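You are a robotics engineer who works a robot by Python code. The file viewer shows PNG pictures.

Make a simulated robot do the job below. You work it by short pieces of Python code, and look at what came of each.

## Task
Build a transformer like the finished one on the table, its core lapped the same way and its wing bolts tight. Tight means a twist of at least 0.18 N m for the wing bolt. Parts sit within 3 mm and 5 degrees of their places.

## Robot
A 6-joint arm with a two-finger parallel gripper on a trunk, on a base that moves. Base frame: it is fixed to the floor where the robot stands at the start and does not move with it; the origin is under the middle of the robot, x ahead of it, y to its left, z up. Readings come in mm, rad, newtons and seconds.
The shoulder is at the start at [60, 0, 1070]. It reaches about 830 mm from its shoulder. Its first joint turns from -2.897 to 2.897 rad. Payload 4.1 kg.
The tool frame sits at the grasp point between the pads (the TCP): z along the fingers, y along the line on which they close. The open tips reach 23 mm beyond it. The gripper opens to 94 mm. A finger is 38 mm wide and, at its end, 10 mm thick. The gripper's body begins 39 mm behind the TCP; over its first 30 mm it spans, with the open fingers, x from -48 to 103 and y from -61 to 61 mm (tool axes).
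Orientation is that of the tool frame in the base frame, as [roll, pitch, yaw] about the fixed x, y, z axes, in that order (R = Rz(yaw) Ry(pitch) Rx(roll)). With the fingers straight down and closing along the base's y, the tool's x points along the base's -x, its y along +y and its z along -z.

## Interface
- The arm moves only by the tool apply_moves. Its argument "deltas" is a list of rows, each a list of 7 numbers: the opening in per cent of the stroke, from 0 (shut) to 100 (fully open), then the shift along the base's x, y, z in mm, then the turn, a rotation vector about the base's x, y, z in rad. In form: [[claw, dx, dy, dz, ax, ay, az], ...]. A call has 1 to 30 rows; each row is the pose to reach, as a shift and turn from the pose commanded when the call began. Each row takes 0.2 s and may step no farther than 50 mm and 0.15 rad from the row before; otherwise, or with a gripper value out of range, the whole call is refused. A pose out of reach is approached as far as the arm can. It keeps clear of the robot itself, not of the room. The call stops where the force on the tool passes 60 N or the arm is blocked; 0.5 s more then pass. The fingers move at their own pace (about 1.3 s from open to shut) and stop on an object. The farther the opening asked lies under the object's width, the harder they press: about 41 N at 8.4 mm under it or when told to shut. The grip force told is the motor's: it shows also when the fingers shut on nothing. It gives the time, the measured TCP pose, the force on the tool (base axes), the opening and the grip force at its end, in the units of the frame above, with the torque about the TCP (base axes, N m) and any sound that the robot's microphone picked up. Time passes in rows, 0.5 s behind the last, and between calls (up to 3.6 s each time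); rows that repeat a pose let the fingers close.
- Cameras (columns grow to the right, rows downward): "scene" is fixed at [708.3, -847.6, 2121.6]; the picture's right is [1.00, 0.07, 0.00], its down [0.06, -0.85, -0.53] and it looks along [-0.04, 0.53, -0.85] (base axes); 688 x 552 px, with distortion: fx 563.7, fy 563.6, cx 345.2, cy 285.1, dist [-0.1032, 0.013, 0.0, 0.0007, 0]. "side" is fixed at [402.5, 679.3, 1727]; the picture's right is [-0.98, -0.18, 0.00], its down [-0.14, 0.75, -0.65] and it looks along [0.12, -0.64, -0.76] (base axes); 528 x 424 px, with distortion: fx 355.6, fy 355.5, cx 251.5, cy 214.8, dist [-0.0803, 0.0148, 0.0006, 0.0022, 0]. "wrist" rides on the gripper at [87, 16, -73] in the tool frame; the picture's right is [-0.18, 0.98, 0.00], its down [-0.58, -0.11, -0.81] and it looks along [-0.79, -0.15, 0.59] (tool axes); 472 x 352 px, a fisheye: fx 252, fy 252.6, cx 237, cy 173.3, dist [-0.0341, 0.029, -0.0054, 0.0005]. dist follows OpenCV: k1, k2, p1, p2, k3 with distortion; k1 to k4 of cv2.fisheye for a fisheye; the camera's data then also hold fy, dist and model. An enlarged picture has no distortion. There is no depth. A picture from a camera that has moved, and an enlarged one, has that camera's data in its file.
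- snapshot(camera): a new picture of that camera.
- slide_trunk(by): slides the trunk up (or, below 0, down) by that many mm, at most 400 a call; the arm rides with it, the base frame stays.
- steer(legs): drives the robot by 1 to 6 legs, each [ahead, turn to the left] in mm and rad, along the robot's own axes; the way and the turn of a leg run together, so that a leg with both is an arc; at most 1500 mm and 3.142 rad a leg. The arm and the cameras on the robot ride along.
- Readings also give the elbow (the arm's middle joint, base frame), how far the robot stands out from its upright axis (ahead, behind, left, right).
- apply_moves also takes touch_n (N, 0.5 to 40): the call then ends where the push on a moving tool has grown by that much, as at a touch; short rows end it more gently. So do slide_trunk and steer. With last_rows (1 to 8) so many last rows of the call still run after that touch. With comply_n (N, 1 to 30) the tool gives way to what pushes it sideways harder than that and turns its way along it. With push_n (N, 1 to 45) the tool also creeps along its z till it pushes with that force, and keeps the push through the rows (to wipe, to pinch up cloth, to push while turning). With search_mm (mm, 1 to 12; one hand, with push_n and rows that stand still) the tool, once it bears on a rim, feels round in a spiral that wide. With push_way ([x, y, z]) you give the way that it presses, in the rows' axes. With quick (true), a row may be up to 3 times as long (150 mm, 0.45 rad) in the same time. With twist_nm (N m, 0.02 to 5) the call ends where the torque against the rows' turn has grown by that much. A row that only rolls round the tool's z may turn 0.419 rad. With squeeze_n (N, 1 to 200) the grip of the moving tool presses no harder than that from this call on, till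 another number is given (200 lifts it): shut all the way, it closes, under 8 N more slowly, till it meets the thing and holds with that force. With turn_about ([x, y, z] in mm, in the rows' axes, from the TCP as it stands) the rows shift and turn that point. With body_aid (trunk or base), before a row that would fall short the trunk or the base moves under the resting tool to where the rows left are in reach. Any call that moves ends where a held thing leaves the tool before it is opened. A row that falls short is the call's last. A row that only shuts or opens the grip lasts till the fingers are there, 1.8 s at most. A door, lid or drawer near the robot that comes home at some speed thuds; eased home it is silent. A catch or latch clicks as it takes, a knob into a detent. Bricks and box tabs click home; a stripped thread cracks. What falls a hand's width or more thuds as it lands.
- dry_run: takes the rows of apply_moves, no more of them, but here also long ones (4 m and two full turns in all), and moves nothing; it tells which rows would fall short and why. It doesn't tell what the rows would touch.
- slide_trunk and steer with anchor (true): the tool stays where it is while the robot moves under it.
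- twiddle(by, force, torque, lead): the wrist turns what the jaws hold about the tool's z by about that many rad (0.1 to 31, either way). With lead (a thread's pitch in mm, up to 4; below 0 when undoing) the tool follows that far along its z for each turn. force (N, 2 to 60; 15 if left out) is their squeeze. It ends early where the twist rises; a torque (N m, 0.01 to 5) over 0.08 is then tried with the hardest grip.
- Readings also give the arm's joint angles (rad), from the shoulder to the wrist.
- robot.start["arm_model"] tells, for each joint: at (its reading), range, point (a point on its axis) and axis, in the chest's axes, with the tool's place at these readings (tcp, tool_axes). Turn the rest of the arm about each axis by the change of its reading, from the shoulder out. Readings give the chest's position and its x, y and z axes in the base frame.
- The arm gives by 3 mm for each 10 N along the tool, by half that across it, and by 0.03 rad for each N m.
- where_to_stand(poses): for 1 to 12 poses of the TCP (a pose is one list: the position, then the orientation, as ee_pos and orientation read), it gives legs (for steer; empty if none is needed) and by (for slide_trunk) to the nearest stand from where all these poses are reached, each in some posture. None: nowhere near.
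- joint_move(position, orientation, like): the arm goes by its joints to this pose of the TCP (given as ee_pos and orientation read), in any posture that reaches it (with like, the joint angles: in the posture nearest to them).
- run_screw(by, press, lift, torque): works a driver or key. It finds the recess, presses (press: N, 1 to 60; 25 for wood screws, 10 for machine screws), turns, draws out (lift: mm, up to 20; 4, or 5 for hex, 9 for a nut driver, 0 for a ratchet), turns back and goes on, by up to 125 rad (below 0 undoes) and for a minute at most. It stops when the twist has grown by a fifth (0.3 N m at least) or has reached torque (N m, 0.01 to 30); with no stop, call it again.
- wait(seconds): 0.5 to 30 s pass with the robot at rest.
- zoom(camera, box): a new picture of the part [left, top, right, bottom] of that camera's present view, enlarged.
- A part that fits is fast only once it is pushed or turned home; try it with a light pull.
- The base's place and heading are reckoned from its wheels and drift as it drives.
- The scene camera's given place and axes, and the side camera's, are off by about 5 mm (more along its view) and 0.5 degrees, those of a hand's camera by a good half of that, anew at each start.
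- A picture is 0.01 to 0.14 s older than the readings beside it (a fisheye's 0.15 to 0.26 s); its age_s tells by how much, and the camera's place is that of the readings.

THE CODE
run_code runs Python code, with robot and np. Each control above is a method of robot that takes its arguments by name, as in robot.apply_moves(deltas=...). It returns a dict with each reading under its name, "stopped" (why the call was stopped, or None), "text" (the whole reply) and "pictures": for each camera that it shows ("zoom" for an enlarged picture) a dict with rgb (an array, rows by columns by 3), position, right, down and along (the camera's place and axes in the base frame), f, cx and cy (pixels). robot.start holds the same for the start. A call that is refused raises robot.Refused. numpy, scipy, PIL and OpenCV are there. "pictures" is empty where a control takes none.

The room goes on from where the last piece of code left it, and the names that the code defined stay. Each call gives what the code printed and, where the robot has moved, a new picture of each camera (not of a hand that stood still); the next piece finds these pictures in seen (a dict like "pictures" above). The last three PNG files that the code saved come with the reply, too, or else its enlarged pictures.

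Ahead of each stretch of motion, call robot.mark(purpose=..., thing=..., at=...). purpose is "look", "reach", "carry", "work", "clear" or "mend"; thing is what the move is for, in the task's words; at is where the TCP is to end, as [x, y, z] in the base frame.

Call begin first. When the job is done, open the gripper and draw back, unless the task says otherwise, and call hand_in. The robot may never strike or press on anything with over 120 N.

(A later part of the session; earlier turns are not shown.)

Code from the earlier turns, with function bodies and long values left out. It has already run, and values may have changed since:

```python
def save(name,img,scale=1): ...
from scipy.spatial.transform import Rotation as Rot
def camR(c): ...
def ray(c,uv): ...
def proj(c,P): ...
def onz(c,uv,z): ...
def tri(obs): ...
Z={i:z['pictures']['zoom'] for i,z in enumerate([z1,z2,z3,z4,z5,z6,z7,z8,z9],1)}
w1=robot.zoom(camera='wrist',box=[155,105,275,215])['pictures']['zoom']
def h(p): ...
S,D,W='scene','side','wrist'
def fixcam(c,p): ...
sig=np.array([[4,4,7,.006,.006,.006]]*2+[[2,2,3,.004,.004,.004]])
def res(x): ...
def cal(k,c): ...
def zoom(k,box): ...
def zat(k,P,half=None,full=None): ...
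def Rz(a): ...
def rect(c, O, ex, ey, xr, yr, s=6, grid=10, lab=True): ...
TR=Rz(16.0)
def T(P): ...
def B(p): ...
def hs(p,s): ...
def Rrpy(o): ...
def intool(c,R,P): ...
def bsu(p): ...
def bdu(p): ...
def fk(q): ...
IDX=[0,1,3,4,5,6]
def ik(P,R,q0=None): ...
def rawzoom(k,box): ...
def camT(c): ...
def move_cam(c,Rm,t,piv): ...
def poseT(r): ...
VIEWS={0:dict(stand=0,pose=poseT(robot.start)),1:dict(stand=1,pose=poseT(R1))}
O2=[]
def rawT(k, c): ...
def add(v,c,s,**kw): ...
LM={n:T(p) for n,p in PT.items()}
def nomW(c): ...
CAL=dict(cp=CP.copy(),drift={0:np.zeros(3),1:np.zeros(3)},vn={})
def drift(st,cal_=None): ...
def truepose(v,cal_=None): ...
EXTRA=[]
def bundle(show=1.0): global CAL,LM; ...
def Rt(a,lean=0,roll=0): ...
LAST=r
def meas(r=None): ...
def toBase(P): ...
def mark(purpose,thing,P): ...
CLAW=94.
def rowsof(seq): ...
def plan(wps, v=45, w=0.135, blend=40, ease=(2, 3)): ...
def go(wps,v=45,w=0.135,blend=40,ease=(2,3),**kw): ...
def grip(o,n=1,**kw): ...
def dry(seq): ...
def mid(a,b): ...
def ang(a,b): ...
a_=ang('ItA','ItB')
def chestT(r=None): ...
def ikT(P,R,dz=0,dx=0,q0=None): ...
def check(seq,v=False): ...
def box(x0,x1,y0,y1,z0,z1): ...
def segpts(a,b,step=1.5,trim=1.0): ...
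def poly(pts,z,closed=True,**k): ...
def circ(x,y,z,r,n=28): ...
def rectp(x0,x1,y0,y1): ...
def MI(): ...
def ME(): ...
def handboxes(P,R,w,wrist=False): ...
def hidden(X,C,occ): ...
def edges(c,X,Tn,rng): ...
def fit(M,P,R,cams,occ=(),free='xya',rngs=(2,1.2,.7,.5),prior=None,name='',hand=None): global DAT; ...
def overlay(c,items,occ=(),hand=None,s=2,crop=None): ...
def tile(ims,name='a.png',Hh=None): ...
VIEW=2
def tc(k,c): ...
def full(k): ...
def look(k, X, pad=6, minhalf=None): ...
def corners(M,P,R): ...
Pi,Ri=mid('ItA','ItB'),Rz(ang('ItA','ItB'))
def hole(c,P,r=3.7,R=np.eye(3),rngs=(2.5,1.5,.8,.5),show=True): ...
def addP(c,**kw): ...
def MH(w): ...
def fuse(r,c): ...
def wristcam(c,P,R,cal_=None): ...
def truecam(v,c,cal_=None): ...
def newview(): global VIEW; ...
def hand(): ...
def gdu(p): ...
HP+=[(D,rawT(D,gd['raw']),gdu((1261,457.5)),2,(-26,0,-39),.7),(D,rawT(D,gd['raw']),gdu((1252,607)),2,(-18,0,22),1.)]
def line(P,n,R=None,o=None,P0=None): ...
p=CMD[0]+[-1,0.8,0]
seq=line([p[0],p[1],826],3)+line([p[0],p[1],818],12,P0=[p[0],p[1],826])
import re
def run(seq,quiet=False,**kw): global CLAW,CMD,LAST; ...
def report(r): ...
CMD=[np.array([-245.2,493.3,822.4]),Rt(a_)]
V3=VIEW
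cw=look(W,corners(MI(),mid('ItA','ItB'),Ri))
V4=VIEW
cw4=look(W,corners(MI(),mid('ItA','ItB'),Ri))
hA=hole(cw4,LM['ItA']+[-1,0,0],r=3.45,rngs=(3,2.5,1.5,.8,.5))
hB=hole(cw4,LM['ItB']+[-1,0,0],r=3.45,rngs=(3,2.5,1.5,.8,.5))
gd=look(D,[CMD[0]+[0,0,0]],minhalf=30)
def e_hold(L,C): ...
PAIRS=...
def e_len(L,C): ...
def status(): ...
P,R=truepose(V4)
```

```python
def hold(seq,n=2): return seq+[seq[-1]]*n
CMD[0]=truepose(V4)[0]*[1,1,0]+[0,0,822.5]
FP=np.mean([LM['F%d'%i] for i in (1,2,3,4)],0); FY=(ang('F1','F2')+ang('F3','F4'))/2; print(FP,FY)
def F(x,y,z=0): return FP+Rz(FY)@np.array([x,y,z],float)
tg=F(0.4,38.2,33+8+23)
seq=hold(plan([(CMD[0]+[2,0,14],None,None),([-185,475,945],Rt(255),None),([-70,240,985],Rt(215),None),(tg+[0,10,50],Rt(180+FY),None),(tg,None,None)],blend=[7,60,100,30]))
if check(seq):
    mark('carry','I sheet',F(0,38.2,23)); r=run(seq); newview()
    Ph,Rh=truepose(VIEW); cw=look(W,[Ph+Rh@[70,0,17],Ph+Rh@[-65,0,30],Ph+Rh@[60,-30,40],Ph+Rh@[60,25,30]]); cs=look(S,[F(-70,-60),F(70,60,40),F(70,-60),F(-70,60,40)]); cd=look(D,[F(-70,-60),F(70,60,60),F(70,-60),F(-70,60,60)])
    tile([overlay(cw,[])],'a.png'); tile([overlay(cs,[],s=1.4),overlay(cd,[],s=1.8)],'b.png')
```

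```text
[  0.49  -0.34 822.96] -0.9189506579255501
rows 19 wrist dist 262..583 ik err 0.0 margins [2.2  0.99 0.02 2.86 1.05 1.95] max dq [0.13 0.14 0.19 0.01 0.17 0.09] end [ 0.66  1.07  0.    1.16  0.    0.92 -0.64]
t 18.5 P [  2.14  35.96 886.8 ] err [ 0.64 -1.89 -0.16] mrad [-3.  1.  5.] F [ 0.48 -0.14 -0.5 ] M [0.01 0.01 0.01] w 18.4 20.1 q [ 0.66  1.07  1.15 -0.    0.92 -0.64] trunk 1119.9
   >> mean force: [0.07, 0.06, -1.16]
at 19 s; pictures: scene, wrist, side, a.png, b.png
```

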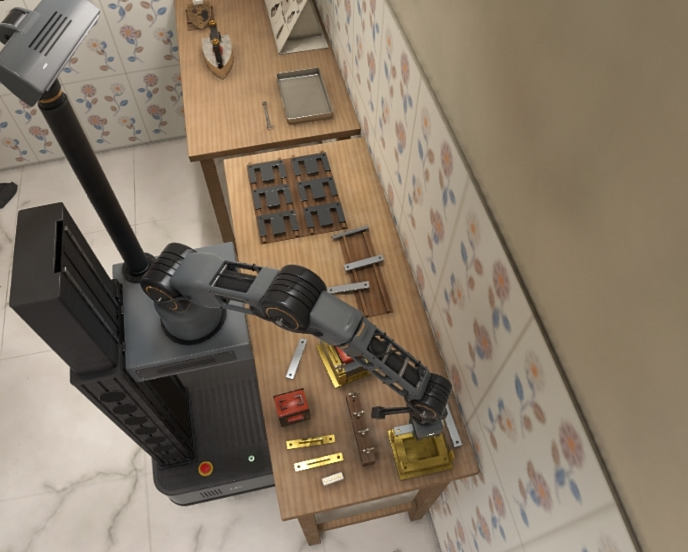

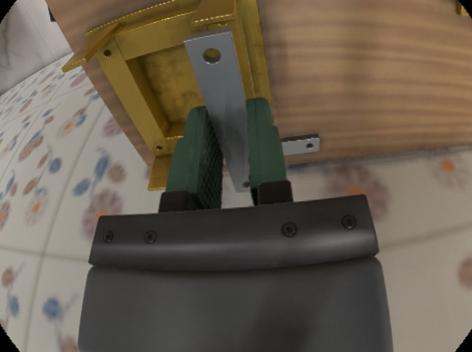

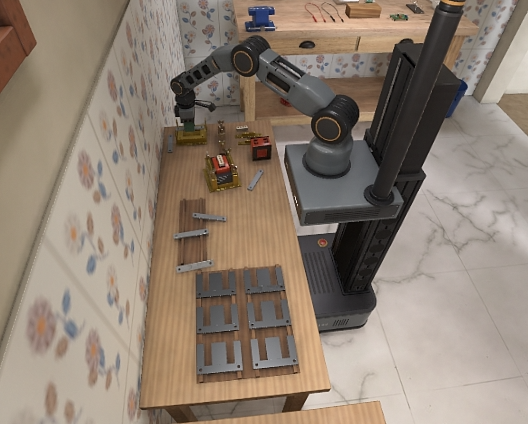

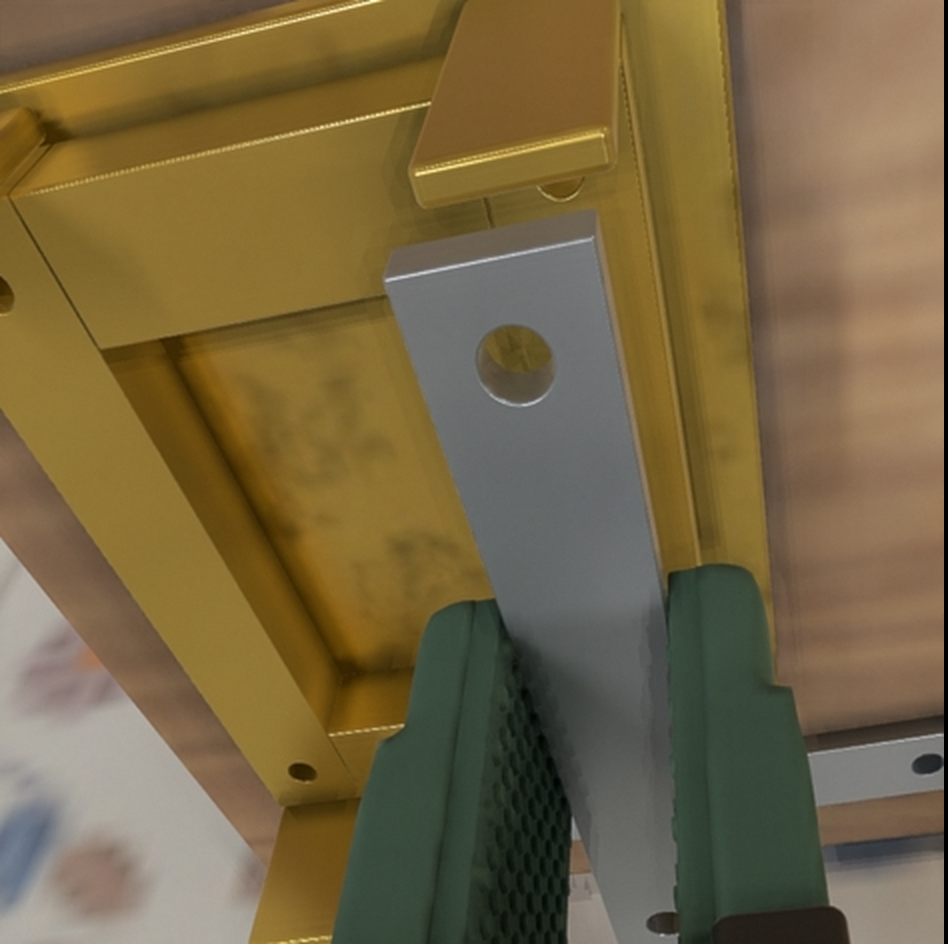

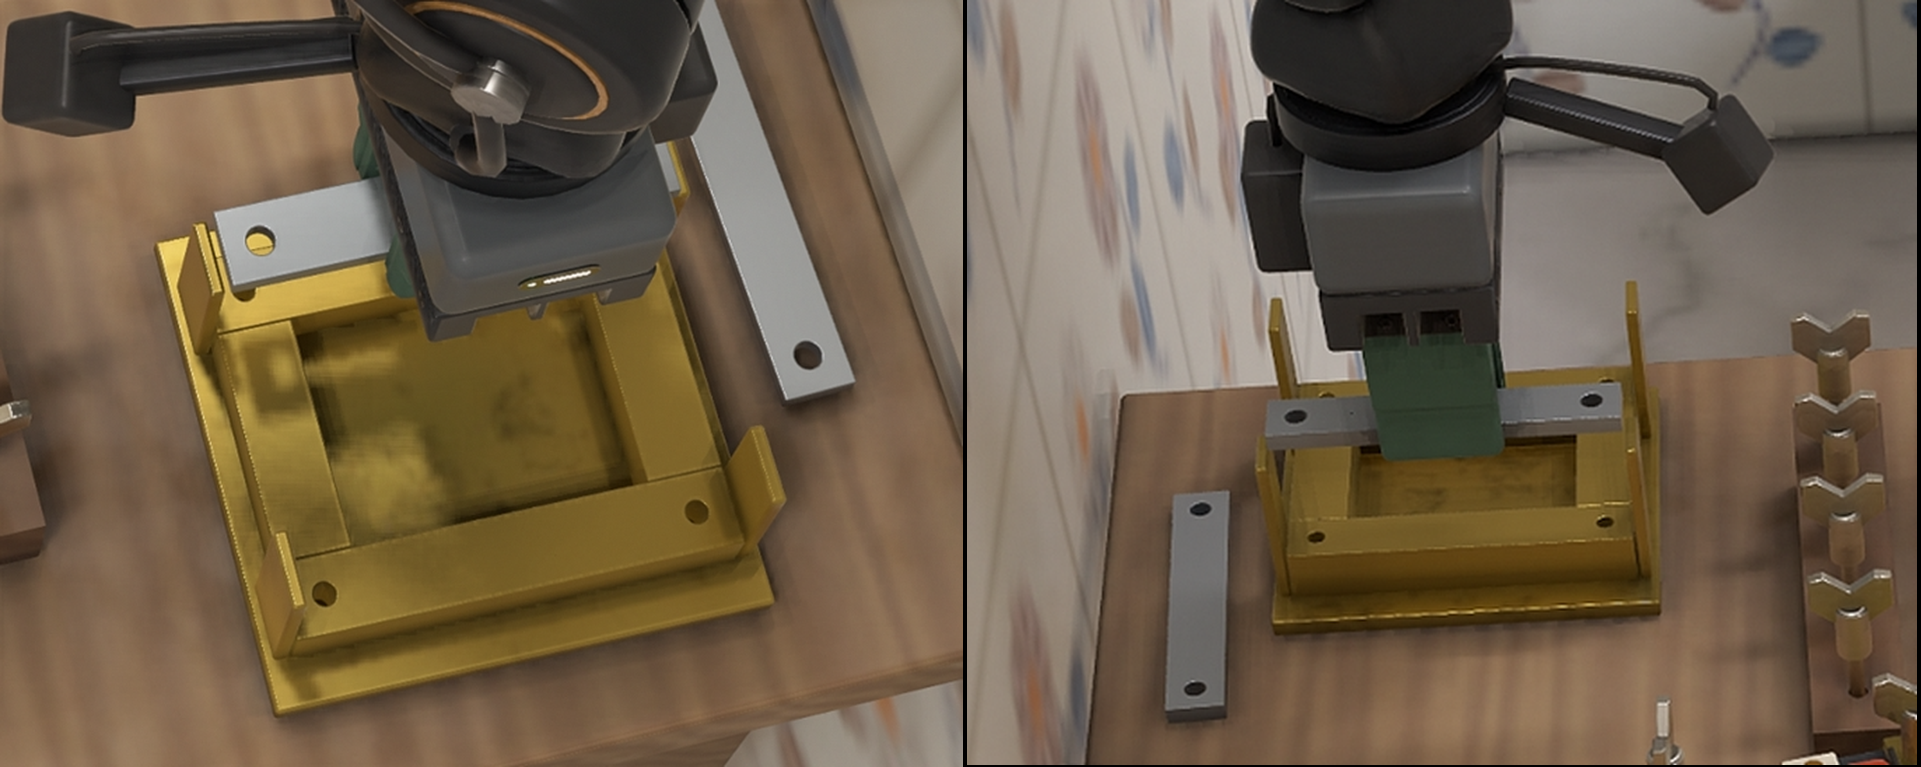

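```python
V5=VIEW
O2[:]=[o for o in O2 if o[0]!=2]
Ph,Rh=truepose(V5)
LM['hN']=Ph+Rh@[48.03,0,17]; LM['hF']=Ph+Rh@[-47.13,0,17]
cwl=look(W,[LM['F3']],pad=20); cwi=look(W,[LM['IbA']],pad=20); cwf=look(W,[LM['F4']],pad=20); cwn=look(W,[LM['hN'],F(-60,38,33)],pad=20)
R3=(3.5,2.5,1.5,.8,.5)
for c,n,r0 in [(cwn,'hN',3.5),(cs,'hN',3.5),(cd,'hN',3.5),(cd,'hF',3.5),(cwl,'F3',2.9),(cwf,'F4',2.9),(cwi,'IbA',3.5),(cs,'F3',2.9),(cs,'F4',2.9),(cd,'F1',2.9),(cd,'F2',2.9),(cs,'IbB',3.5),(cd,'IbA',3.5),(cd,'IbB',3.5)]:
    print(c['k'],n,LM[n],end=' '); P=hole(c,LM[n],r=r0,rngs=R3 if n[0]=='h' or c['k']==W else R3[2:]); addP(c,**{n:P})
add(V5,cw['raw'],2,hF=(666,923))
tile([overlay(cwl,[],s=1.3),overlay(cwn,[],s=1.3),overlay(cwf,[],s=1.3)])
```

```text
wrist hN [-46.11  37.27 870.53] hole [-46.3   37.49 870.53] r 3.67 res 0.044
scene hN [-46.11  37.27 870.53] hole [-47.23  36.56 870.53] r 3.76 res 0.034
side hN [-46.11  37.27 870.53] hole [-47.03  37.78 870.53] r 3.31 res 0.044
side hF [ 49.05  36.2  870.45] hole [ 48.1   36.62 870.45] r 3.33 res 0.029
wrist F3 [-47.63 -37.9  822.96] hole [-46.59 -38.15 822.96] r 2.91 res 0.029
wrist F4 [ 47.52 -39.44 822.97] hole [ 47.01 -39.   822.97] r 0.01 res 0.009
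wrist IbA [ 88.81  90.37 805.84] hole [ 91.14  91.41 805.84] r 3.57 res 0.02
scene F3 [-47.63 -37.9  822.96] hole [-47.72 -37.85 822.96] r 3.0 res 0.033
scene F4 [ 47.52 -39.44 822.97] hole [ 47.44 -39.34 822.97] r 2.9 res 0.02
side F1 [-46.56  38.75 822.94] hole [-46.31  38.73 822.94] r 2.54 res 0.034
side F2 [ 48.61  37.23 822.98] hole [ 48.79  37.21 822.98] r 2.59 res 0.032
scene IbB [ 91.49  -4.78 805.84] hole [ 91.45  -4.62 805.84] r 3.55 res 0.028
side IbA [ 88.81  90.37 805.84] hole [ 89.03  90.24 805.84] r 3.35 res 0.018
side IbB [ 91.49  -4.78 805.84] hole [ 91.76  -4.9  805.84] r 3.32 res 0.03
at 19 s; pictures: a.png
```

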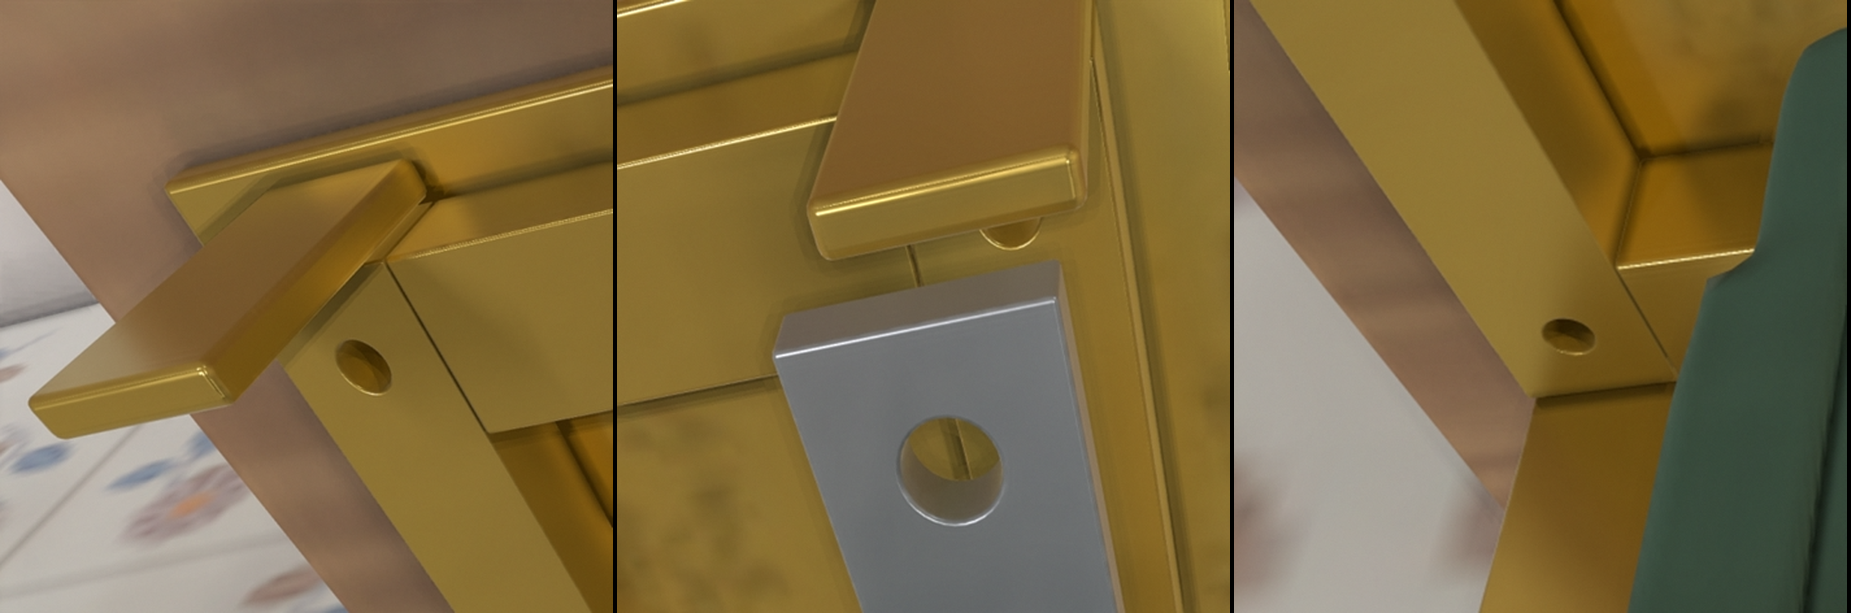

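```python
O2[:]=[o for o in O2 if not(o[0]==V5 and o[3]=='F4')]
add(V5,cwf['raw'],1.3,F4=(1568.5-1234,336.5))
def e_hold5(L,C):
    P,R=truepose(V5,C); a=(L['hF']-P)@R; b=(L['hN']-P)@R
    return np.r_[a[1]/.1,b[1]/.1,(a[2]-17)/.3,(b[2]-17)/.3]
EXTRA[:]=[e_hold,e_len,e_hold5]; PAIRS.append(('hN','hF'))
bundle(1.3); status(); print()
for v,c,uv,pv,pt,sg in HP:
    P,R=truepose(pv); Q=P+R@pt; cc=truecam(v,c); print((proj(cc,Q)[0]-uv)*np.linalg.norm(Q-cc['position'])/cc['f'],end='')
P,R=truepose(V5); print('\n',P,CMD[0],(LM['hN']-P)@R,(LM['hF']-P)@R,LM['hN'],LM['hF'])
FP=np.mean([LM['F%d'%i] for i in (1,2,3,4)],0); FY=(ang('F1','F2')+ang('F3','F4'))/2; print(FP,FY)
def rc(c): 
    d=truecam(c['view'],camT(c['raw'])); d.update(k=c['k'],raw=c['raw'],view=c['view']); return d
cs,cd,cw,cwl,cwn,cwf,cwi=[rc(c) for c in (cs,cd,cw,cwl,cwn,cwf,cwi)]
FR=Rz(FY)
a=rect(cs,F(0,0,33),FR[:,0],FR[:,1],(-68,-48),(-55,55),s=8,grid=2,lab=True)
b=rect(cs,F(0,0,33),FR[:,0],FR[:,1],(48,68),(-55,55),s=8,grid=2)
c=rect(cd,F(0,0,33),FR[:,0],FR[:,1],(-68,-48),(-55,55),s=8,grid=2)
d=rect(cd,F(0,0,33),FR[:,0],FR[:,1],(48,68),(-55,55),s=8,grid=2)
e=rect(cwn,F(0,0,33),FR[:,0],FR[:,1],(-68,-48),(0,55),s=16,grid=2)
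f=rect(cwl,F(0,0,33),FR[:,0],FR[:,1],(-68,-48),(-55,0),s=16,grid=2)
tile([a,b,c,d,e,f])
```

```text
cost 49.35256227072971
[[-4.95 -1.93 -2.5   0.01 -0.83 -0.58]
 [ 3.36  1.88 -6.36  0.1  -0.03 -0.15]
 [ 1.94 -0.43 -6.72  0.16 -0.11  0.18]]
{0: (array([0., 0.]), np.float64(0.0)), 1: (array([ 1.33, -0.  ]), np.float64(0.08))}
0 [ 0.05 -0.05 -0.34] [-0.09  0.02  0.21]
1 [0.14 0.3  0.26] [-0.66 -0.45  0.62]
2 [-0.34 -0.02  0.07] [ 0.1  -0.05  0.06]
3 [ 0.17 -0.05  0.21] [ 0.21 -0.05  0.08]
4 [ 0.14 -0.05  0.21] [ 0.24 -0.04  0.09]
5 [-0.15 -0.15 -0.79] [ 0.48  1.33 -0.63]
cam in tool [ 92.89  19.08 -76.48] len 95.14663967885109
F1 [-45.5   39.54 823.1 ]; F2 [ 49.65  38.18 823.17]; F3 [-46.5  -37.09 823.11]; F4 [ 48.65 -38.48 823.23]; ItA [-241.6   542.3   806.12]; IbA [ 89.79  91.44 806.14]; E1a [-264.83  966.93  818.84]; c1 [-311.1   180.94  870.63]; 
[ 0.03 -0.92][ 0.25 -0.75][ 0.27 -0.56][-0.26 -0.02][-0.32 -0.01][-0.72  0.4 ][-0.41  0.57][-0.42 -0.69]
 [  1.78  36.92 886.7 ] [  1.5   37.85 886.96] [47.82  0.08 17.02] [-47.32  -0.    17.07] [-46.07  37.52 869.79] [ 49.06  36.36 869.52]
[  1.58   0.54 823.15] -0.8284014137846635
at 19 s; pictures: a.png
```

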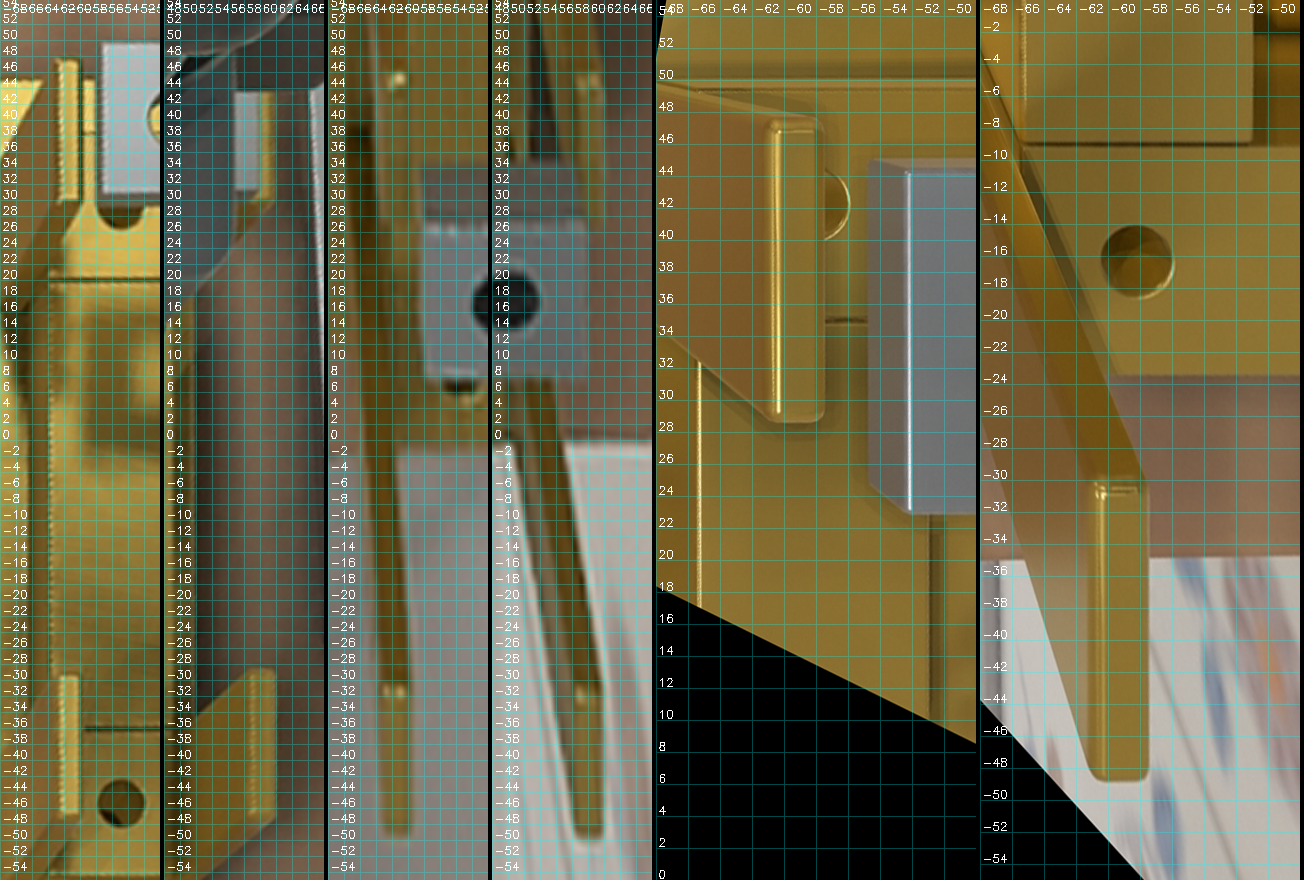

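```python
HL,HW,HX,HR=56.9,9.4,47.57,3.6
Eo=[(-HL,HW),(HL,HW),(HL,-66.8),(38.15,-66.8),(38.15,-HW),(18.85,-HW),(18.85,-66.8),(-18.85,-66.8),(-18.85,-HW),(-38.15,-HW),(-38.15,-66.8),(-HL,-66.8)]
def MF():
    b=[box(-63.5,63.5,-59.4,59.4,-23,-17.5),box(-56.9,56.9,28.8,47.7,-18,0),box(-56.9,56.9,-47.7,-28.8,-18,0),box(-56.9,-38.1,-29,29,-18,0),box(38.1,56.9,-29,29,-18,0)]
    e=[poly(rectp(-56.9,56.9,-47.7,47.7),0),poly(rectp(-38.1,38.1,-28.8,28.8),0),poly(rectp(-63.5,63.5,-59.4,59.4),-17.5)]
    for sx in (1,-1):
        for sy in (1,-1):
            x=sorted([sx*58.1,sx*61.1]); y=sorted([sy*29.2,sy*47.3]); b.append(box(*x,*y,-18,34.3)); e.append(poly(rectp(*x,*y),34.3,trim=.8)); e.append(circ(sx*HX,sy*38.3,0,2.9))
    return dict(e=np.vstack(e),b=b)
PARTS={'frame':(MF(),FP,FR)}
def occ(skip=()): return [(P,R,M['b']) for n,(M,P,R) in PARTS.items() if n not in skip]
def inF(P,R=None):
    p=(np.array(P)-FP)@FR
    return p if R is None else (p,Rot.from_matrix(FR.T@R).as_euler('xyz',degrees=True))
def fixedviews(X): return [look(S,X),look(D,X)]
Pi,Ri=fit(MI(),mid('hN','hF'),Rz(ang('hN','hF')),[cs,cd,cwn,cw],occ(),free='xyzrpa',rngs=(.8,.5,.4),hand=hand(),name='I'); print(inF(Pi,Ri))
INH=((Pi-P)@R,R.T@Ri)
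tgt=F(0,38.3,6+1.2); dP=tgt-Pi; dR=Rz(FY-np.degrees(np.arctan2(Ri[1,0],Ri[0,0]))); print(dP)
end=CMD[0]+dP
seq=hold(plan([(CMD[0]+dP*[1,1,0]+[0,0,-4],dR@CMD[1],None),(end,None,None)],v=9,blend=2,ease=(2,2)))
r=run(seq,touch_n=4); newview()
def inhand(INH): P,R=truepose(VIEW); return P+R@INH[0],R@INH[1]
Pi,Ri=inhand(INH); cs,cd=fixedviews(corners(MI(),Pi,Ri))
Pi,Ri=fit(MI(),Pi,Ri,[cs,cd],occ(),free='xyzpa',rngs=(1.5,1,.6,.4),hand=hand(),name='I'); print(inF(Pi,Ri))
tile([overlay(c,[(MI(),Pi,Ri)],occ(),hand(),s=2,crop=50) for c in (cs,cd)])
```

```text
I P [  1.45  37.27 869.99] rpy [-1.01 -0.17 -0.5 ] n [90, 173, 66, 111] med 0.49
(array([-0.66, 36.73, 46.83]), array([-1.01, -0.17,  0.33]))
[  0.68   1.56 -39.63]
t 19.9 P [  4.1   37.69 880.8 ] err [ 1.92 -1.73  0.  ] mrad [-4. -8.  2.] F [ 0.54  0.05 -1.6 ] M [-0.03 -0.02  0.01] w 18.4 19.8 q [ 0.66  1.08  1.15  0.    0.9  -0.63] trunk 1119.8
   >> stopped in row 4: the force on the tool changed by as much as was asked; the commanded pose now lies on the row's line, as far along as the tool got
STOPPED, cmd [  2.18  39.41 880.8 ]
I P [  3.24  38.2  863.15] rpy [-1.1  -2.74 -1.04] n [89, 173] med 0.49
(array([ 1.12, 37.68, 40.  ]), array([-1.1 , -2.74, -0.21]))
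at 20 s; pictures: scene, wrist, side, a.png
```

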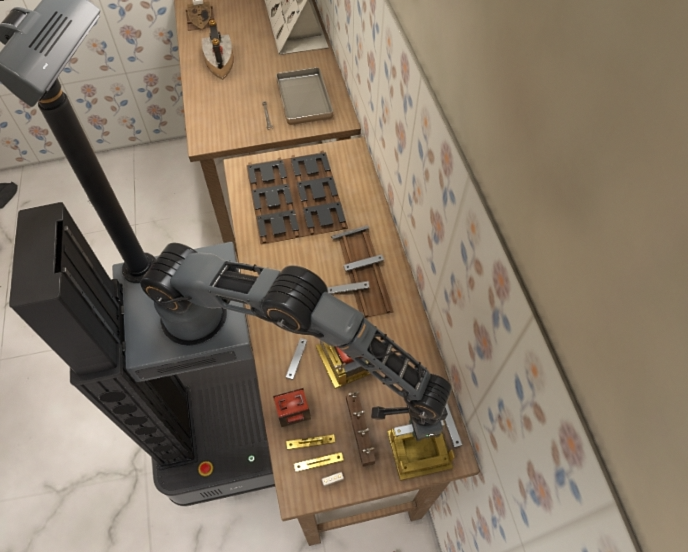

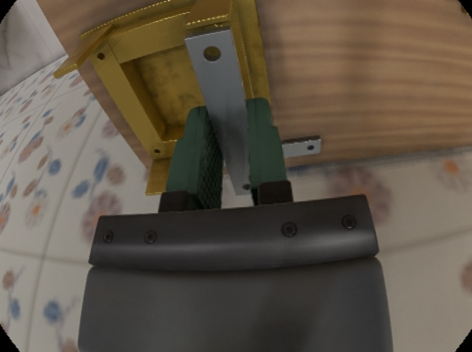

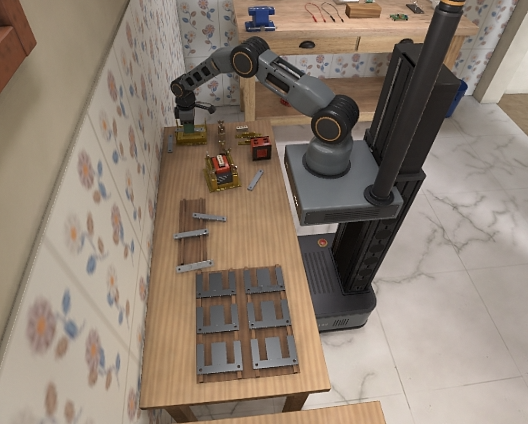

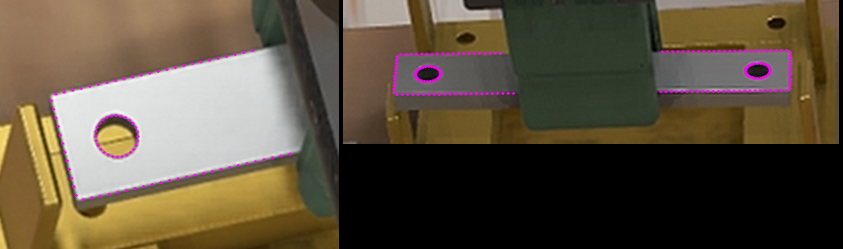

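```python
mark('mend','I sheet',F(0,38.2,23))
def measI(Pi,Ri,name='I',free='xyzpa',rngs=(1.5,1,.6,.4),show=True):
    cs,cd=fixedviews(corners(MI(),Pi,Ri))
    Pi,Ri=fit(MI(),Pi,Ri,[cs,cd],occ(),free=free,rngs=rngs,hand=hand(),name=name); print('   in frame',*inF(Pi,Ri))
    if show: tile([overlay(c,[(MI(),Pi,Ri),PARTS['frame']],occ(),hand(),s=2,crop=20) for c in (cs,cd)])
    return Pi,Ri
r=run(hold(line(CMD[0]+[-1.3,0.6,0],2))); newview()
Pi,Ri=measI(Pi+[-1.3,.6,0],Ri)
```

```text
t 20.8 P [  1.7   37.64 880.8 ] err [ 0.82 -2.37  0.  ] mrad [-2.  2.  3.] F [ 1.07  0.11 -0.4 ] M [-0.02 -0.03  0.  ] w 18.4 19.9 q [ 0.66  1.08  1.15 -0.    0.91 -0.63] trunk 1119.9
   >> mean force: [0.42, -0.11, -1.09]
I P [  1.43  38.29 863.75] rpy [-1.11 -2.26 -1.08] n [90, 173] med 0.44
   in frame [-0.69 37.75 40.6 ] [-1.11 -2.26 -0.25]
at 21 s; pictures: scene, wrist, side, a.png
```

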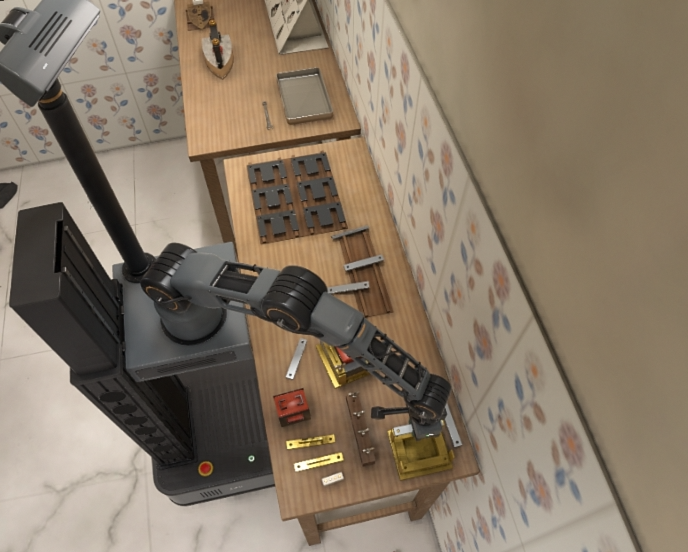

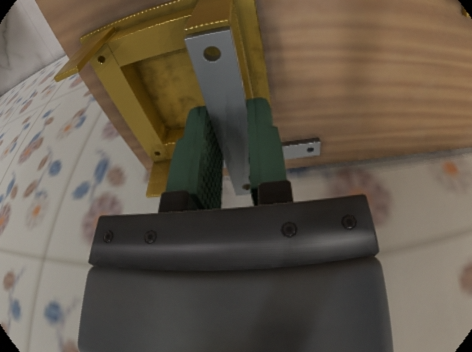

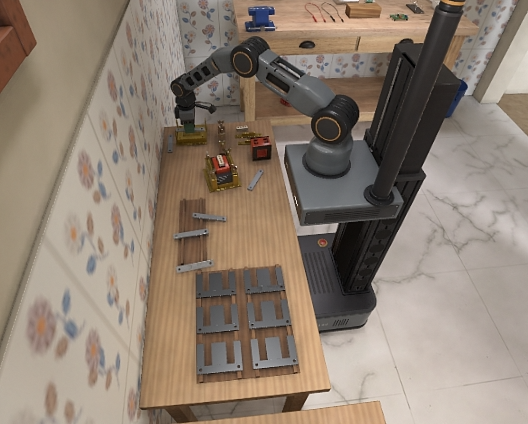

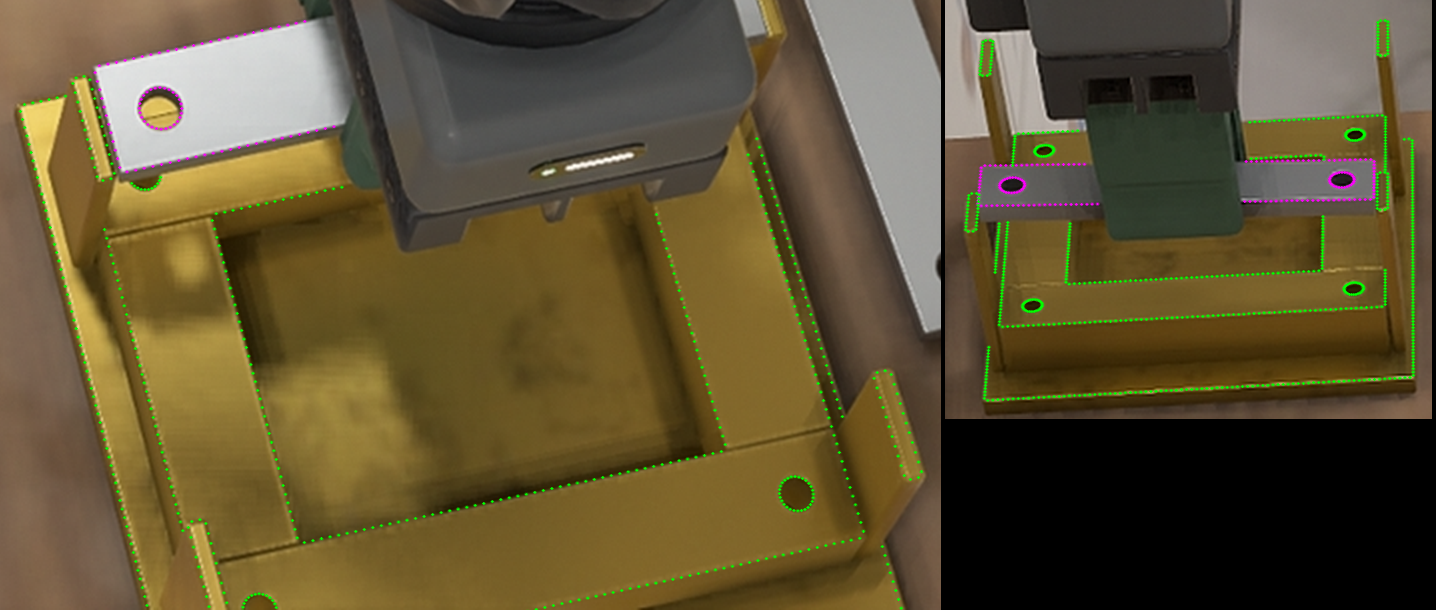

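```python
mark('carry','I sheet',F(0,38.2,23))
p=CMD[0].copy(); 
seq=line(p+[0.1,0.3,-4.5],3)+line(p+[0.2,0.5,-31],7,P0=p+[0.1,0.3,-4.5])
r=run(hold(seq),touch_n=3); newview()
Pi,Ri=measI(Pi+(CMD[0]-p),Ri)
```

```text
t 23.4 P [  3.22  38.25 848.3 ] err [ 2.14 -2.26 -1.5 ] mrad [-2.  2.  2.] F [-0.22 -0.04 -1.  ] M [-0.04  0.03 -0.03] w 18.4 19.7 q [ 0.66  1.15  1.12 -0.    0.87 -0.62] trunk 1119.9
   >> mean force: [-0.11, -0.2, -1.3]
I P [  2.19  39.31 831.41] rpy [-1.11 -2.31 -1.01] n [74, 170] med 0.52
   in frame [ 0.05 38.78  8.26] [-1.11 -2.31 -0.19]
at 23 s; pictures: scene, wrist, side, a.png
```

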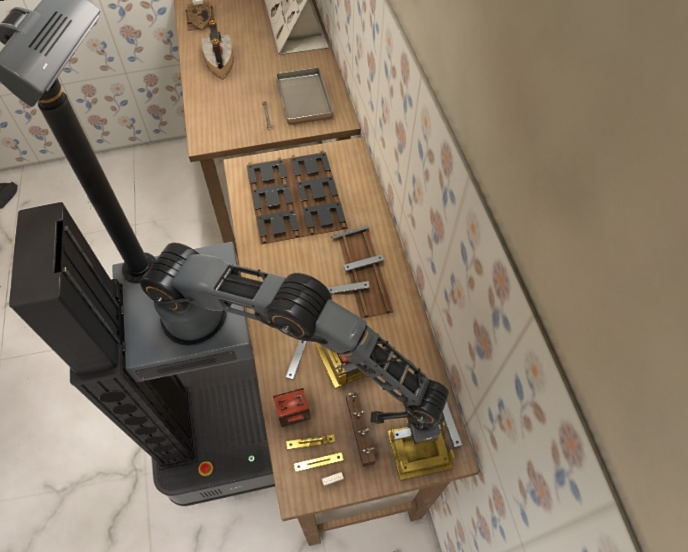

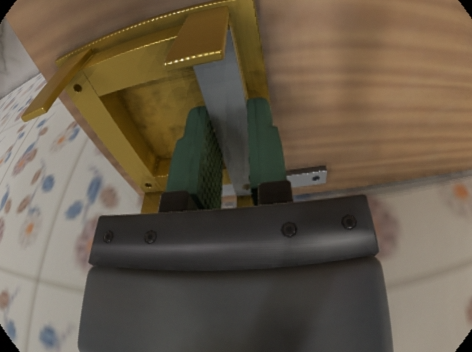

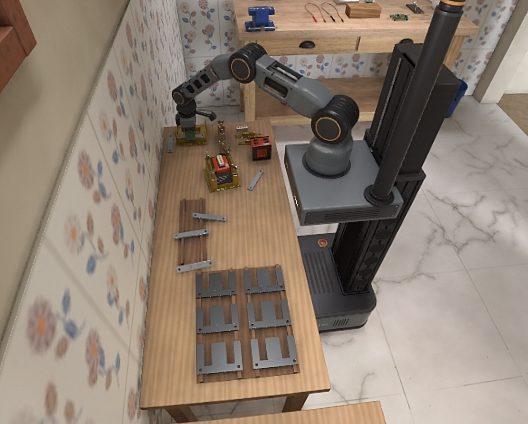

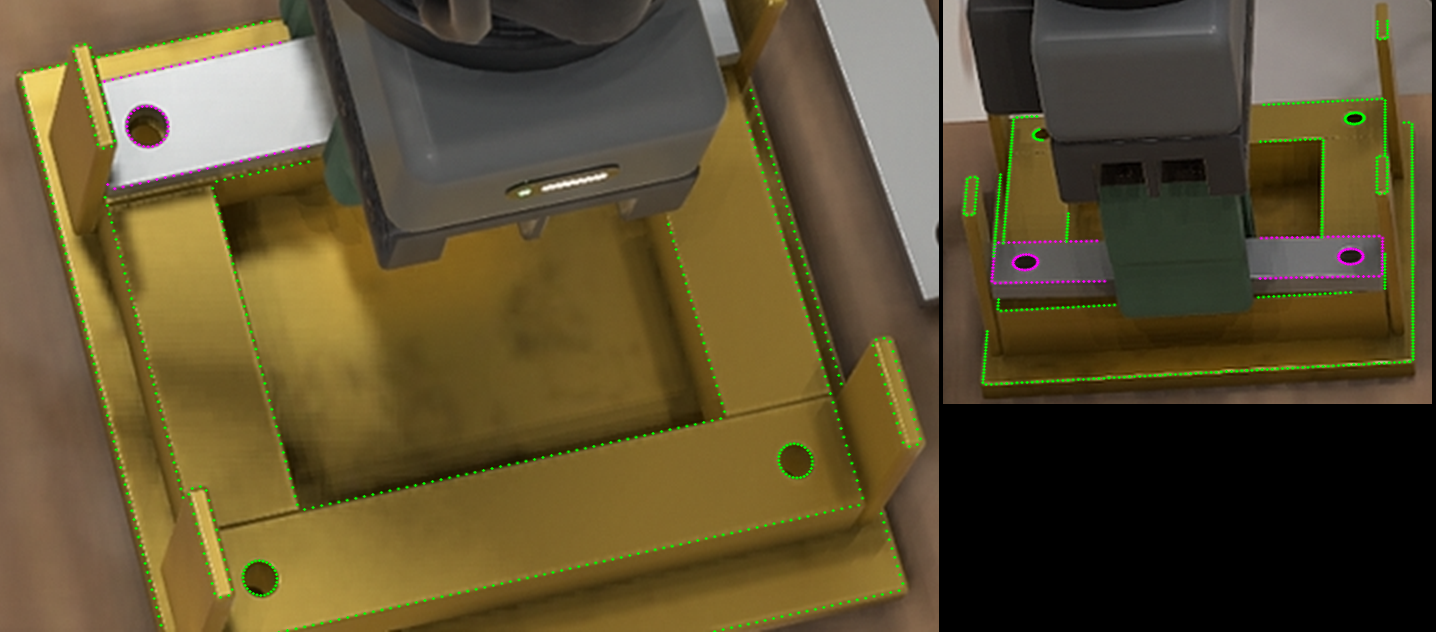

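```python
p=CMD[0].copy()
run(line(p+[-0.2,-0.4,-1.8],2),quiet=False)
Cc=np.mean([LM['c%d'%i] for i in (1,2,3,4)],0); Ca=(ang('c1','c2')+ang('c3','c4'))/2; print(Cc,Ca,[np.linalg.norm(LM[a]-LM[b]) for a,b in (('c1','c2'),('c3','c4'),('c1','c3'),('c2','c4'))])
mark('clear','I sheet',CMD[0]+[0,0,60])
grip(28,quiet=True)
pre=np.array([Cc[0],Cc[1],Cc[2]+23+15])
seq=hold(plan([(CMD[0]+[0,0,35],None,30),(CMD[0]+[-30,10,110],None,50),(pre+[30,-10,55],Rt(180+Ca),72),(pre,None,72)],blend=[15,40,35]))
if check(seq):
    mark('reach','coil',pre-[0,0,37]); r=run(seq); newview()
    Pi,Ri=measI(F(0,38.4,6),FR,free='xyza')
```

```text
t 24.0 P [  3.19  38.15 848.  ] err [ 2.31 -1.96  0.  ] mrad [-1.  2.  2.] F [1.15 0.4  0.9 ] M [ 0.    0.11 -0.03] w 18.4 19.9 q [ 0.66  1.15  1.12 -0.    0.87 -0.62] trunk 1119.9
[-272.47  156.36  870.57] 4.196741797305895 [np.float64(73.49813733945602), np.float64(72.81914544188254), np.float64(54.688687024878725), np.float64(54.07532604182021)]
rows 14 wrist dist 301..584 ik err 0.0 margins [1.96 0.95 0.16 2.86 1.09 2.04] max dq [0.05 0.14 0.2  0.   0.1  0.06] end [ 0.9   0.41  0.    2.41  0.    0.33 -0.97]
t 27.9 P [-271.49  156.84  906.6 ] err [ 0.98  0.48 -1.97] mrad [ 2. -7. -1.] F [ 0.07 -0.12  0.6 ] M [-0.   -0.01  0.  ] w 71.2 0.1 q [ 0.9   0.41  2.4   0.01  0.33 -0.98] trunk 1119.9
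   >> mean force: [0.0, -0.02, -0.2]
I P [  2.44  39.23 829.04] rpy [ 0.    0.   -1.03] n [217, 230] med 0.54
   in frame [ 0.3  38.7   5.89] [ 0.   0.  -0.2]
at 28 s; pictures: scene, wrist, side, a.png
```

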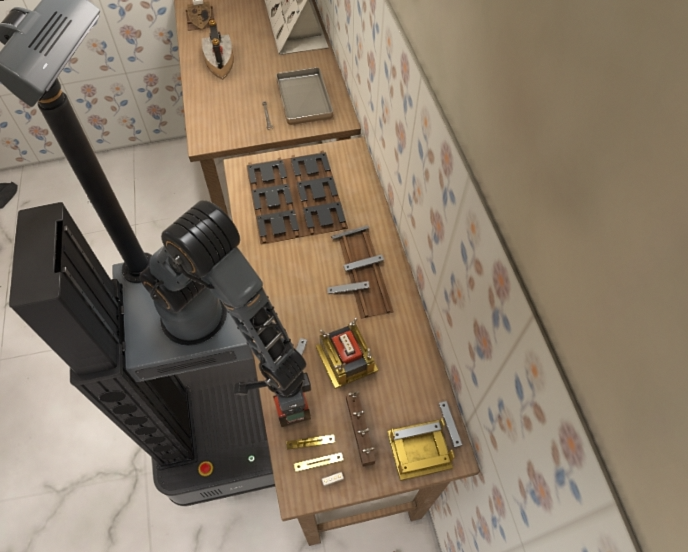

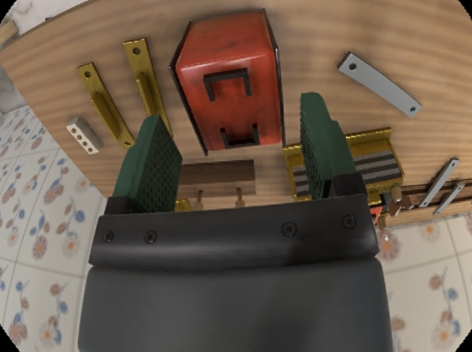

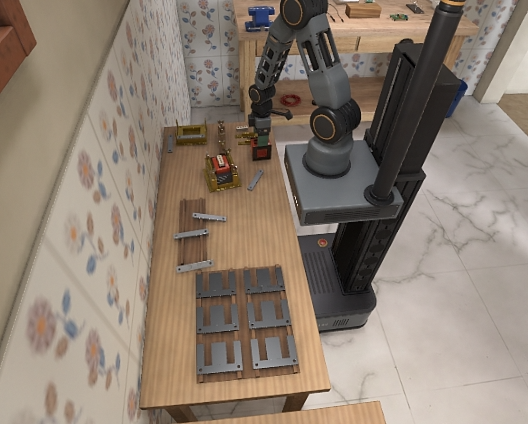

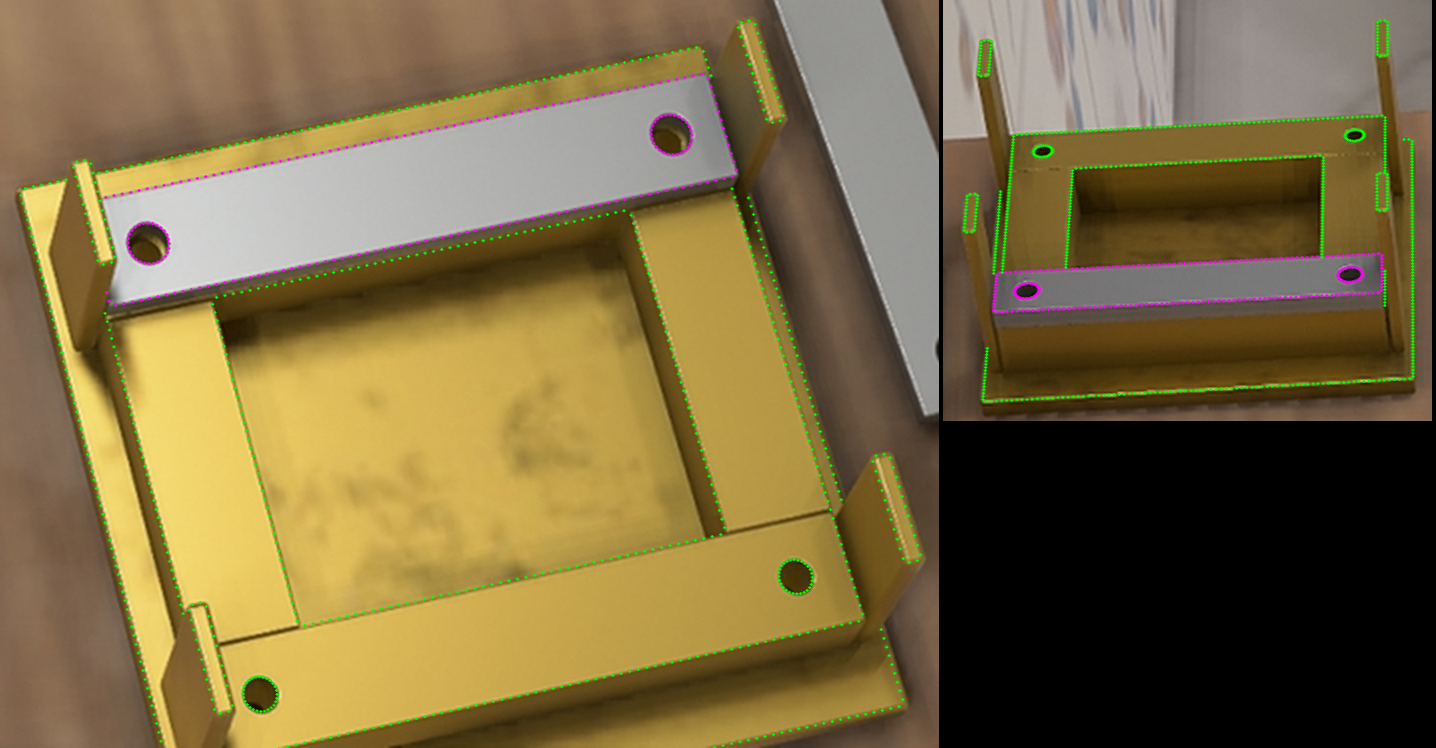

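```python
PARTS['I1']=(MI(),Pi,Ri)
def MC(a=36.6,b=27.4,hh=70.5,tw=19.6,t0=16.5,t1=54,ft=2.0):
    e=[]
    for s in (1,-1):
        y=s*b
        e+=[segpts([-a,y,0],[a,y,0]),segpts([-a,y,-hh],[a,y,-hh]),segpts([-a,y,0],[-a,y,-hh]),segpts([a,y,0],[a,y,-hh])]
        e+=[segpts([-tw,y,t1-hh],[tw,y,t1-hh]),segpts([-tw,y,t0-hh],[tw,y,t0-hh]),segpts([-tw,y,t0-hh],[-tw,y,t1-hh]),segpts([tw,y,t0-hh],[tw,y,t1-hh])]
    b_=[box(-a,-tw,-b,b,-hh,0),box(tw,a,-b,b,-hh,0),box(-a,a,-b,b,t1-hh,0),box(-a,a,-b,b,-hh,t0-hh)]
    return dict(e=np.vstack(e),b=b_)
def old(k,c,v=None):
    d=truecam(k if v is None else v,rawT(k,c) if v is None else camT(c)); d.update(k=k,raw=c,view=k if v is None else v); return d
Pc,Rc=Cc.copy(),Rz(Ca)
cw=look(W,corners(MC(),Pc,Rc)); cs,cd=fixedviews(corners(MC(),Pc,Rc)); o1,o2=old(S,Z[3]),old(W,w1,0)
Rc_=Rc
ims=[rect(o2,Pc+Rc[:,1]*27.4,Rc[:,0],[0,0,1],(-42,42),(-75,8),s=6,grid=5),rect(cd,Pc+Rc[:,1]*27.4,Rc[:,0],[0,0,1],(-42,42),(-75,8),s=6,grid=5),rect(o1,Pc-Rc[:,1]*27.4,Rc[:,0],[0,0,1],(-42,42),(-75,8),s=6,grid=5)]
tile(ims,'a.png')
tile([rect(cw,Pc,Rc[:,0],Rc[:,1],(-42,42),(-35,35),s=8,grid=5),rect(cw,Pc+[0,0,5],Rc[:,0],Rc[:,1],(-42,42),(-35,35),s=8,grid=5)],'b.png')
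```

```text
at 28 s; pictures: a.png, b.png
```

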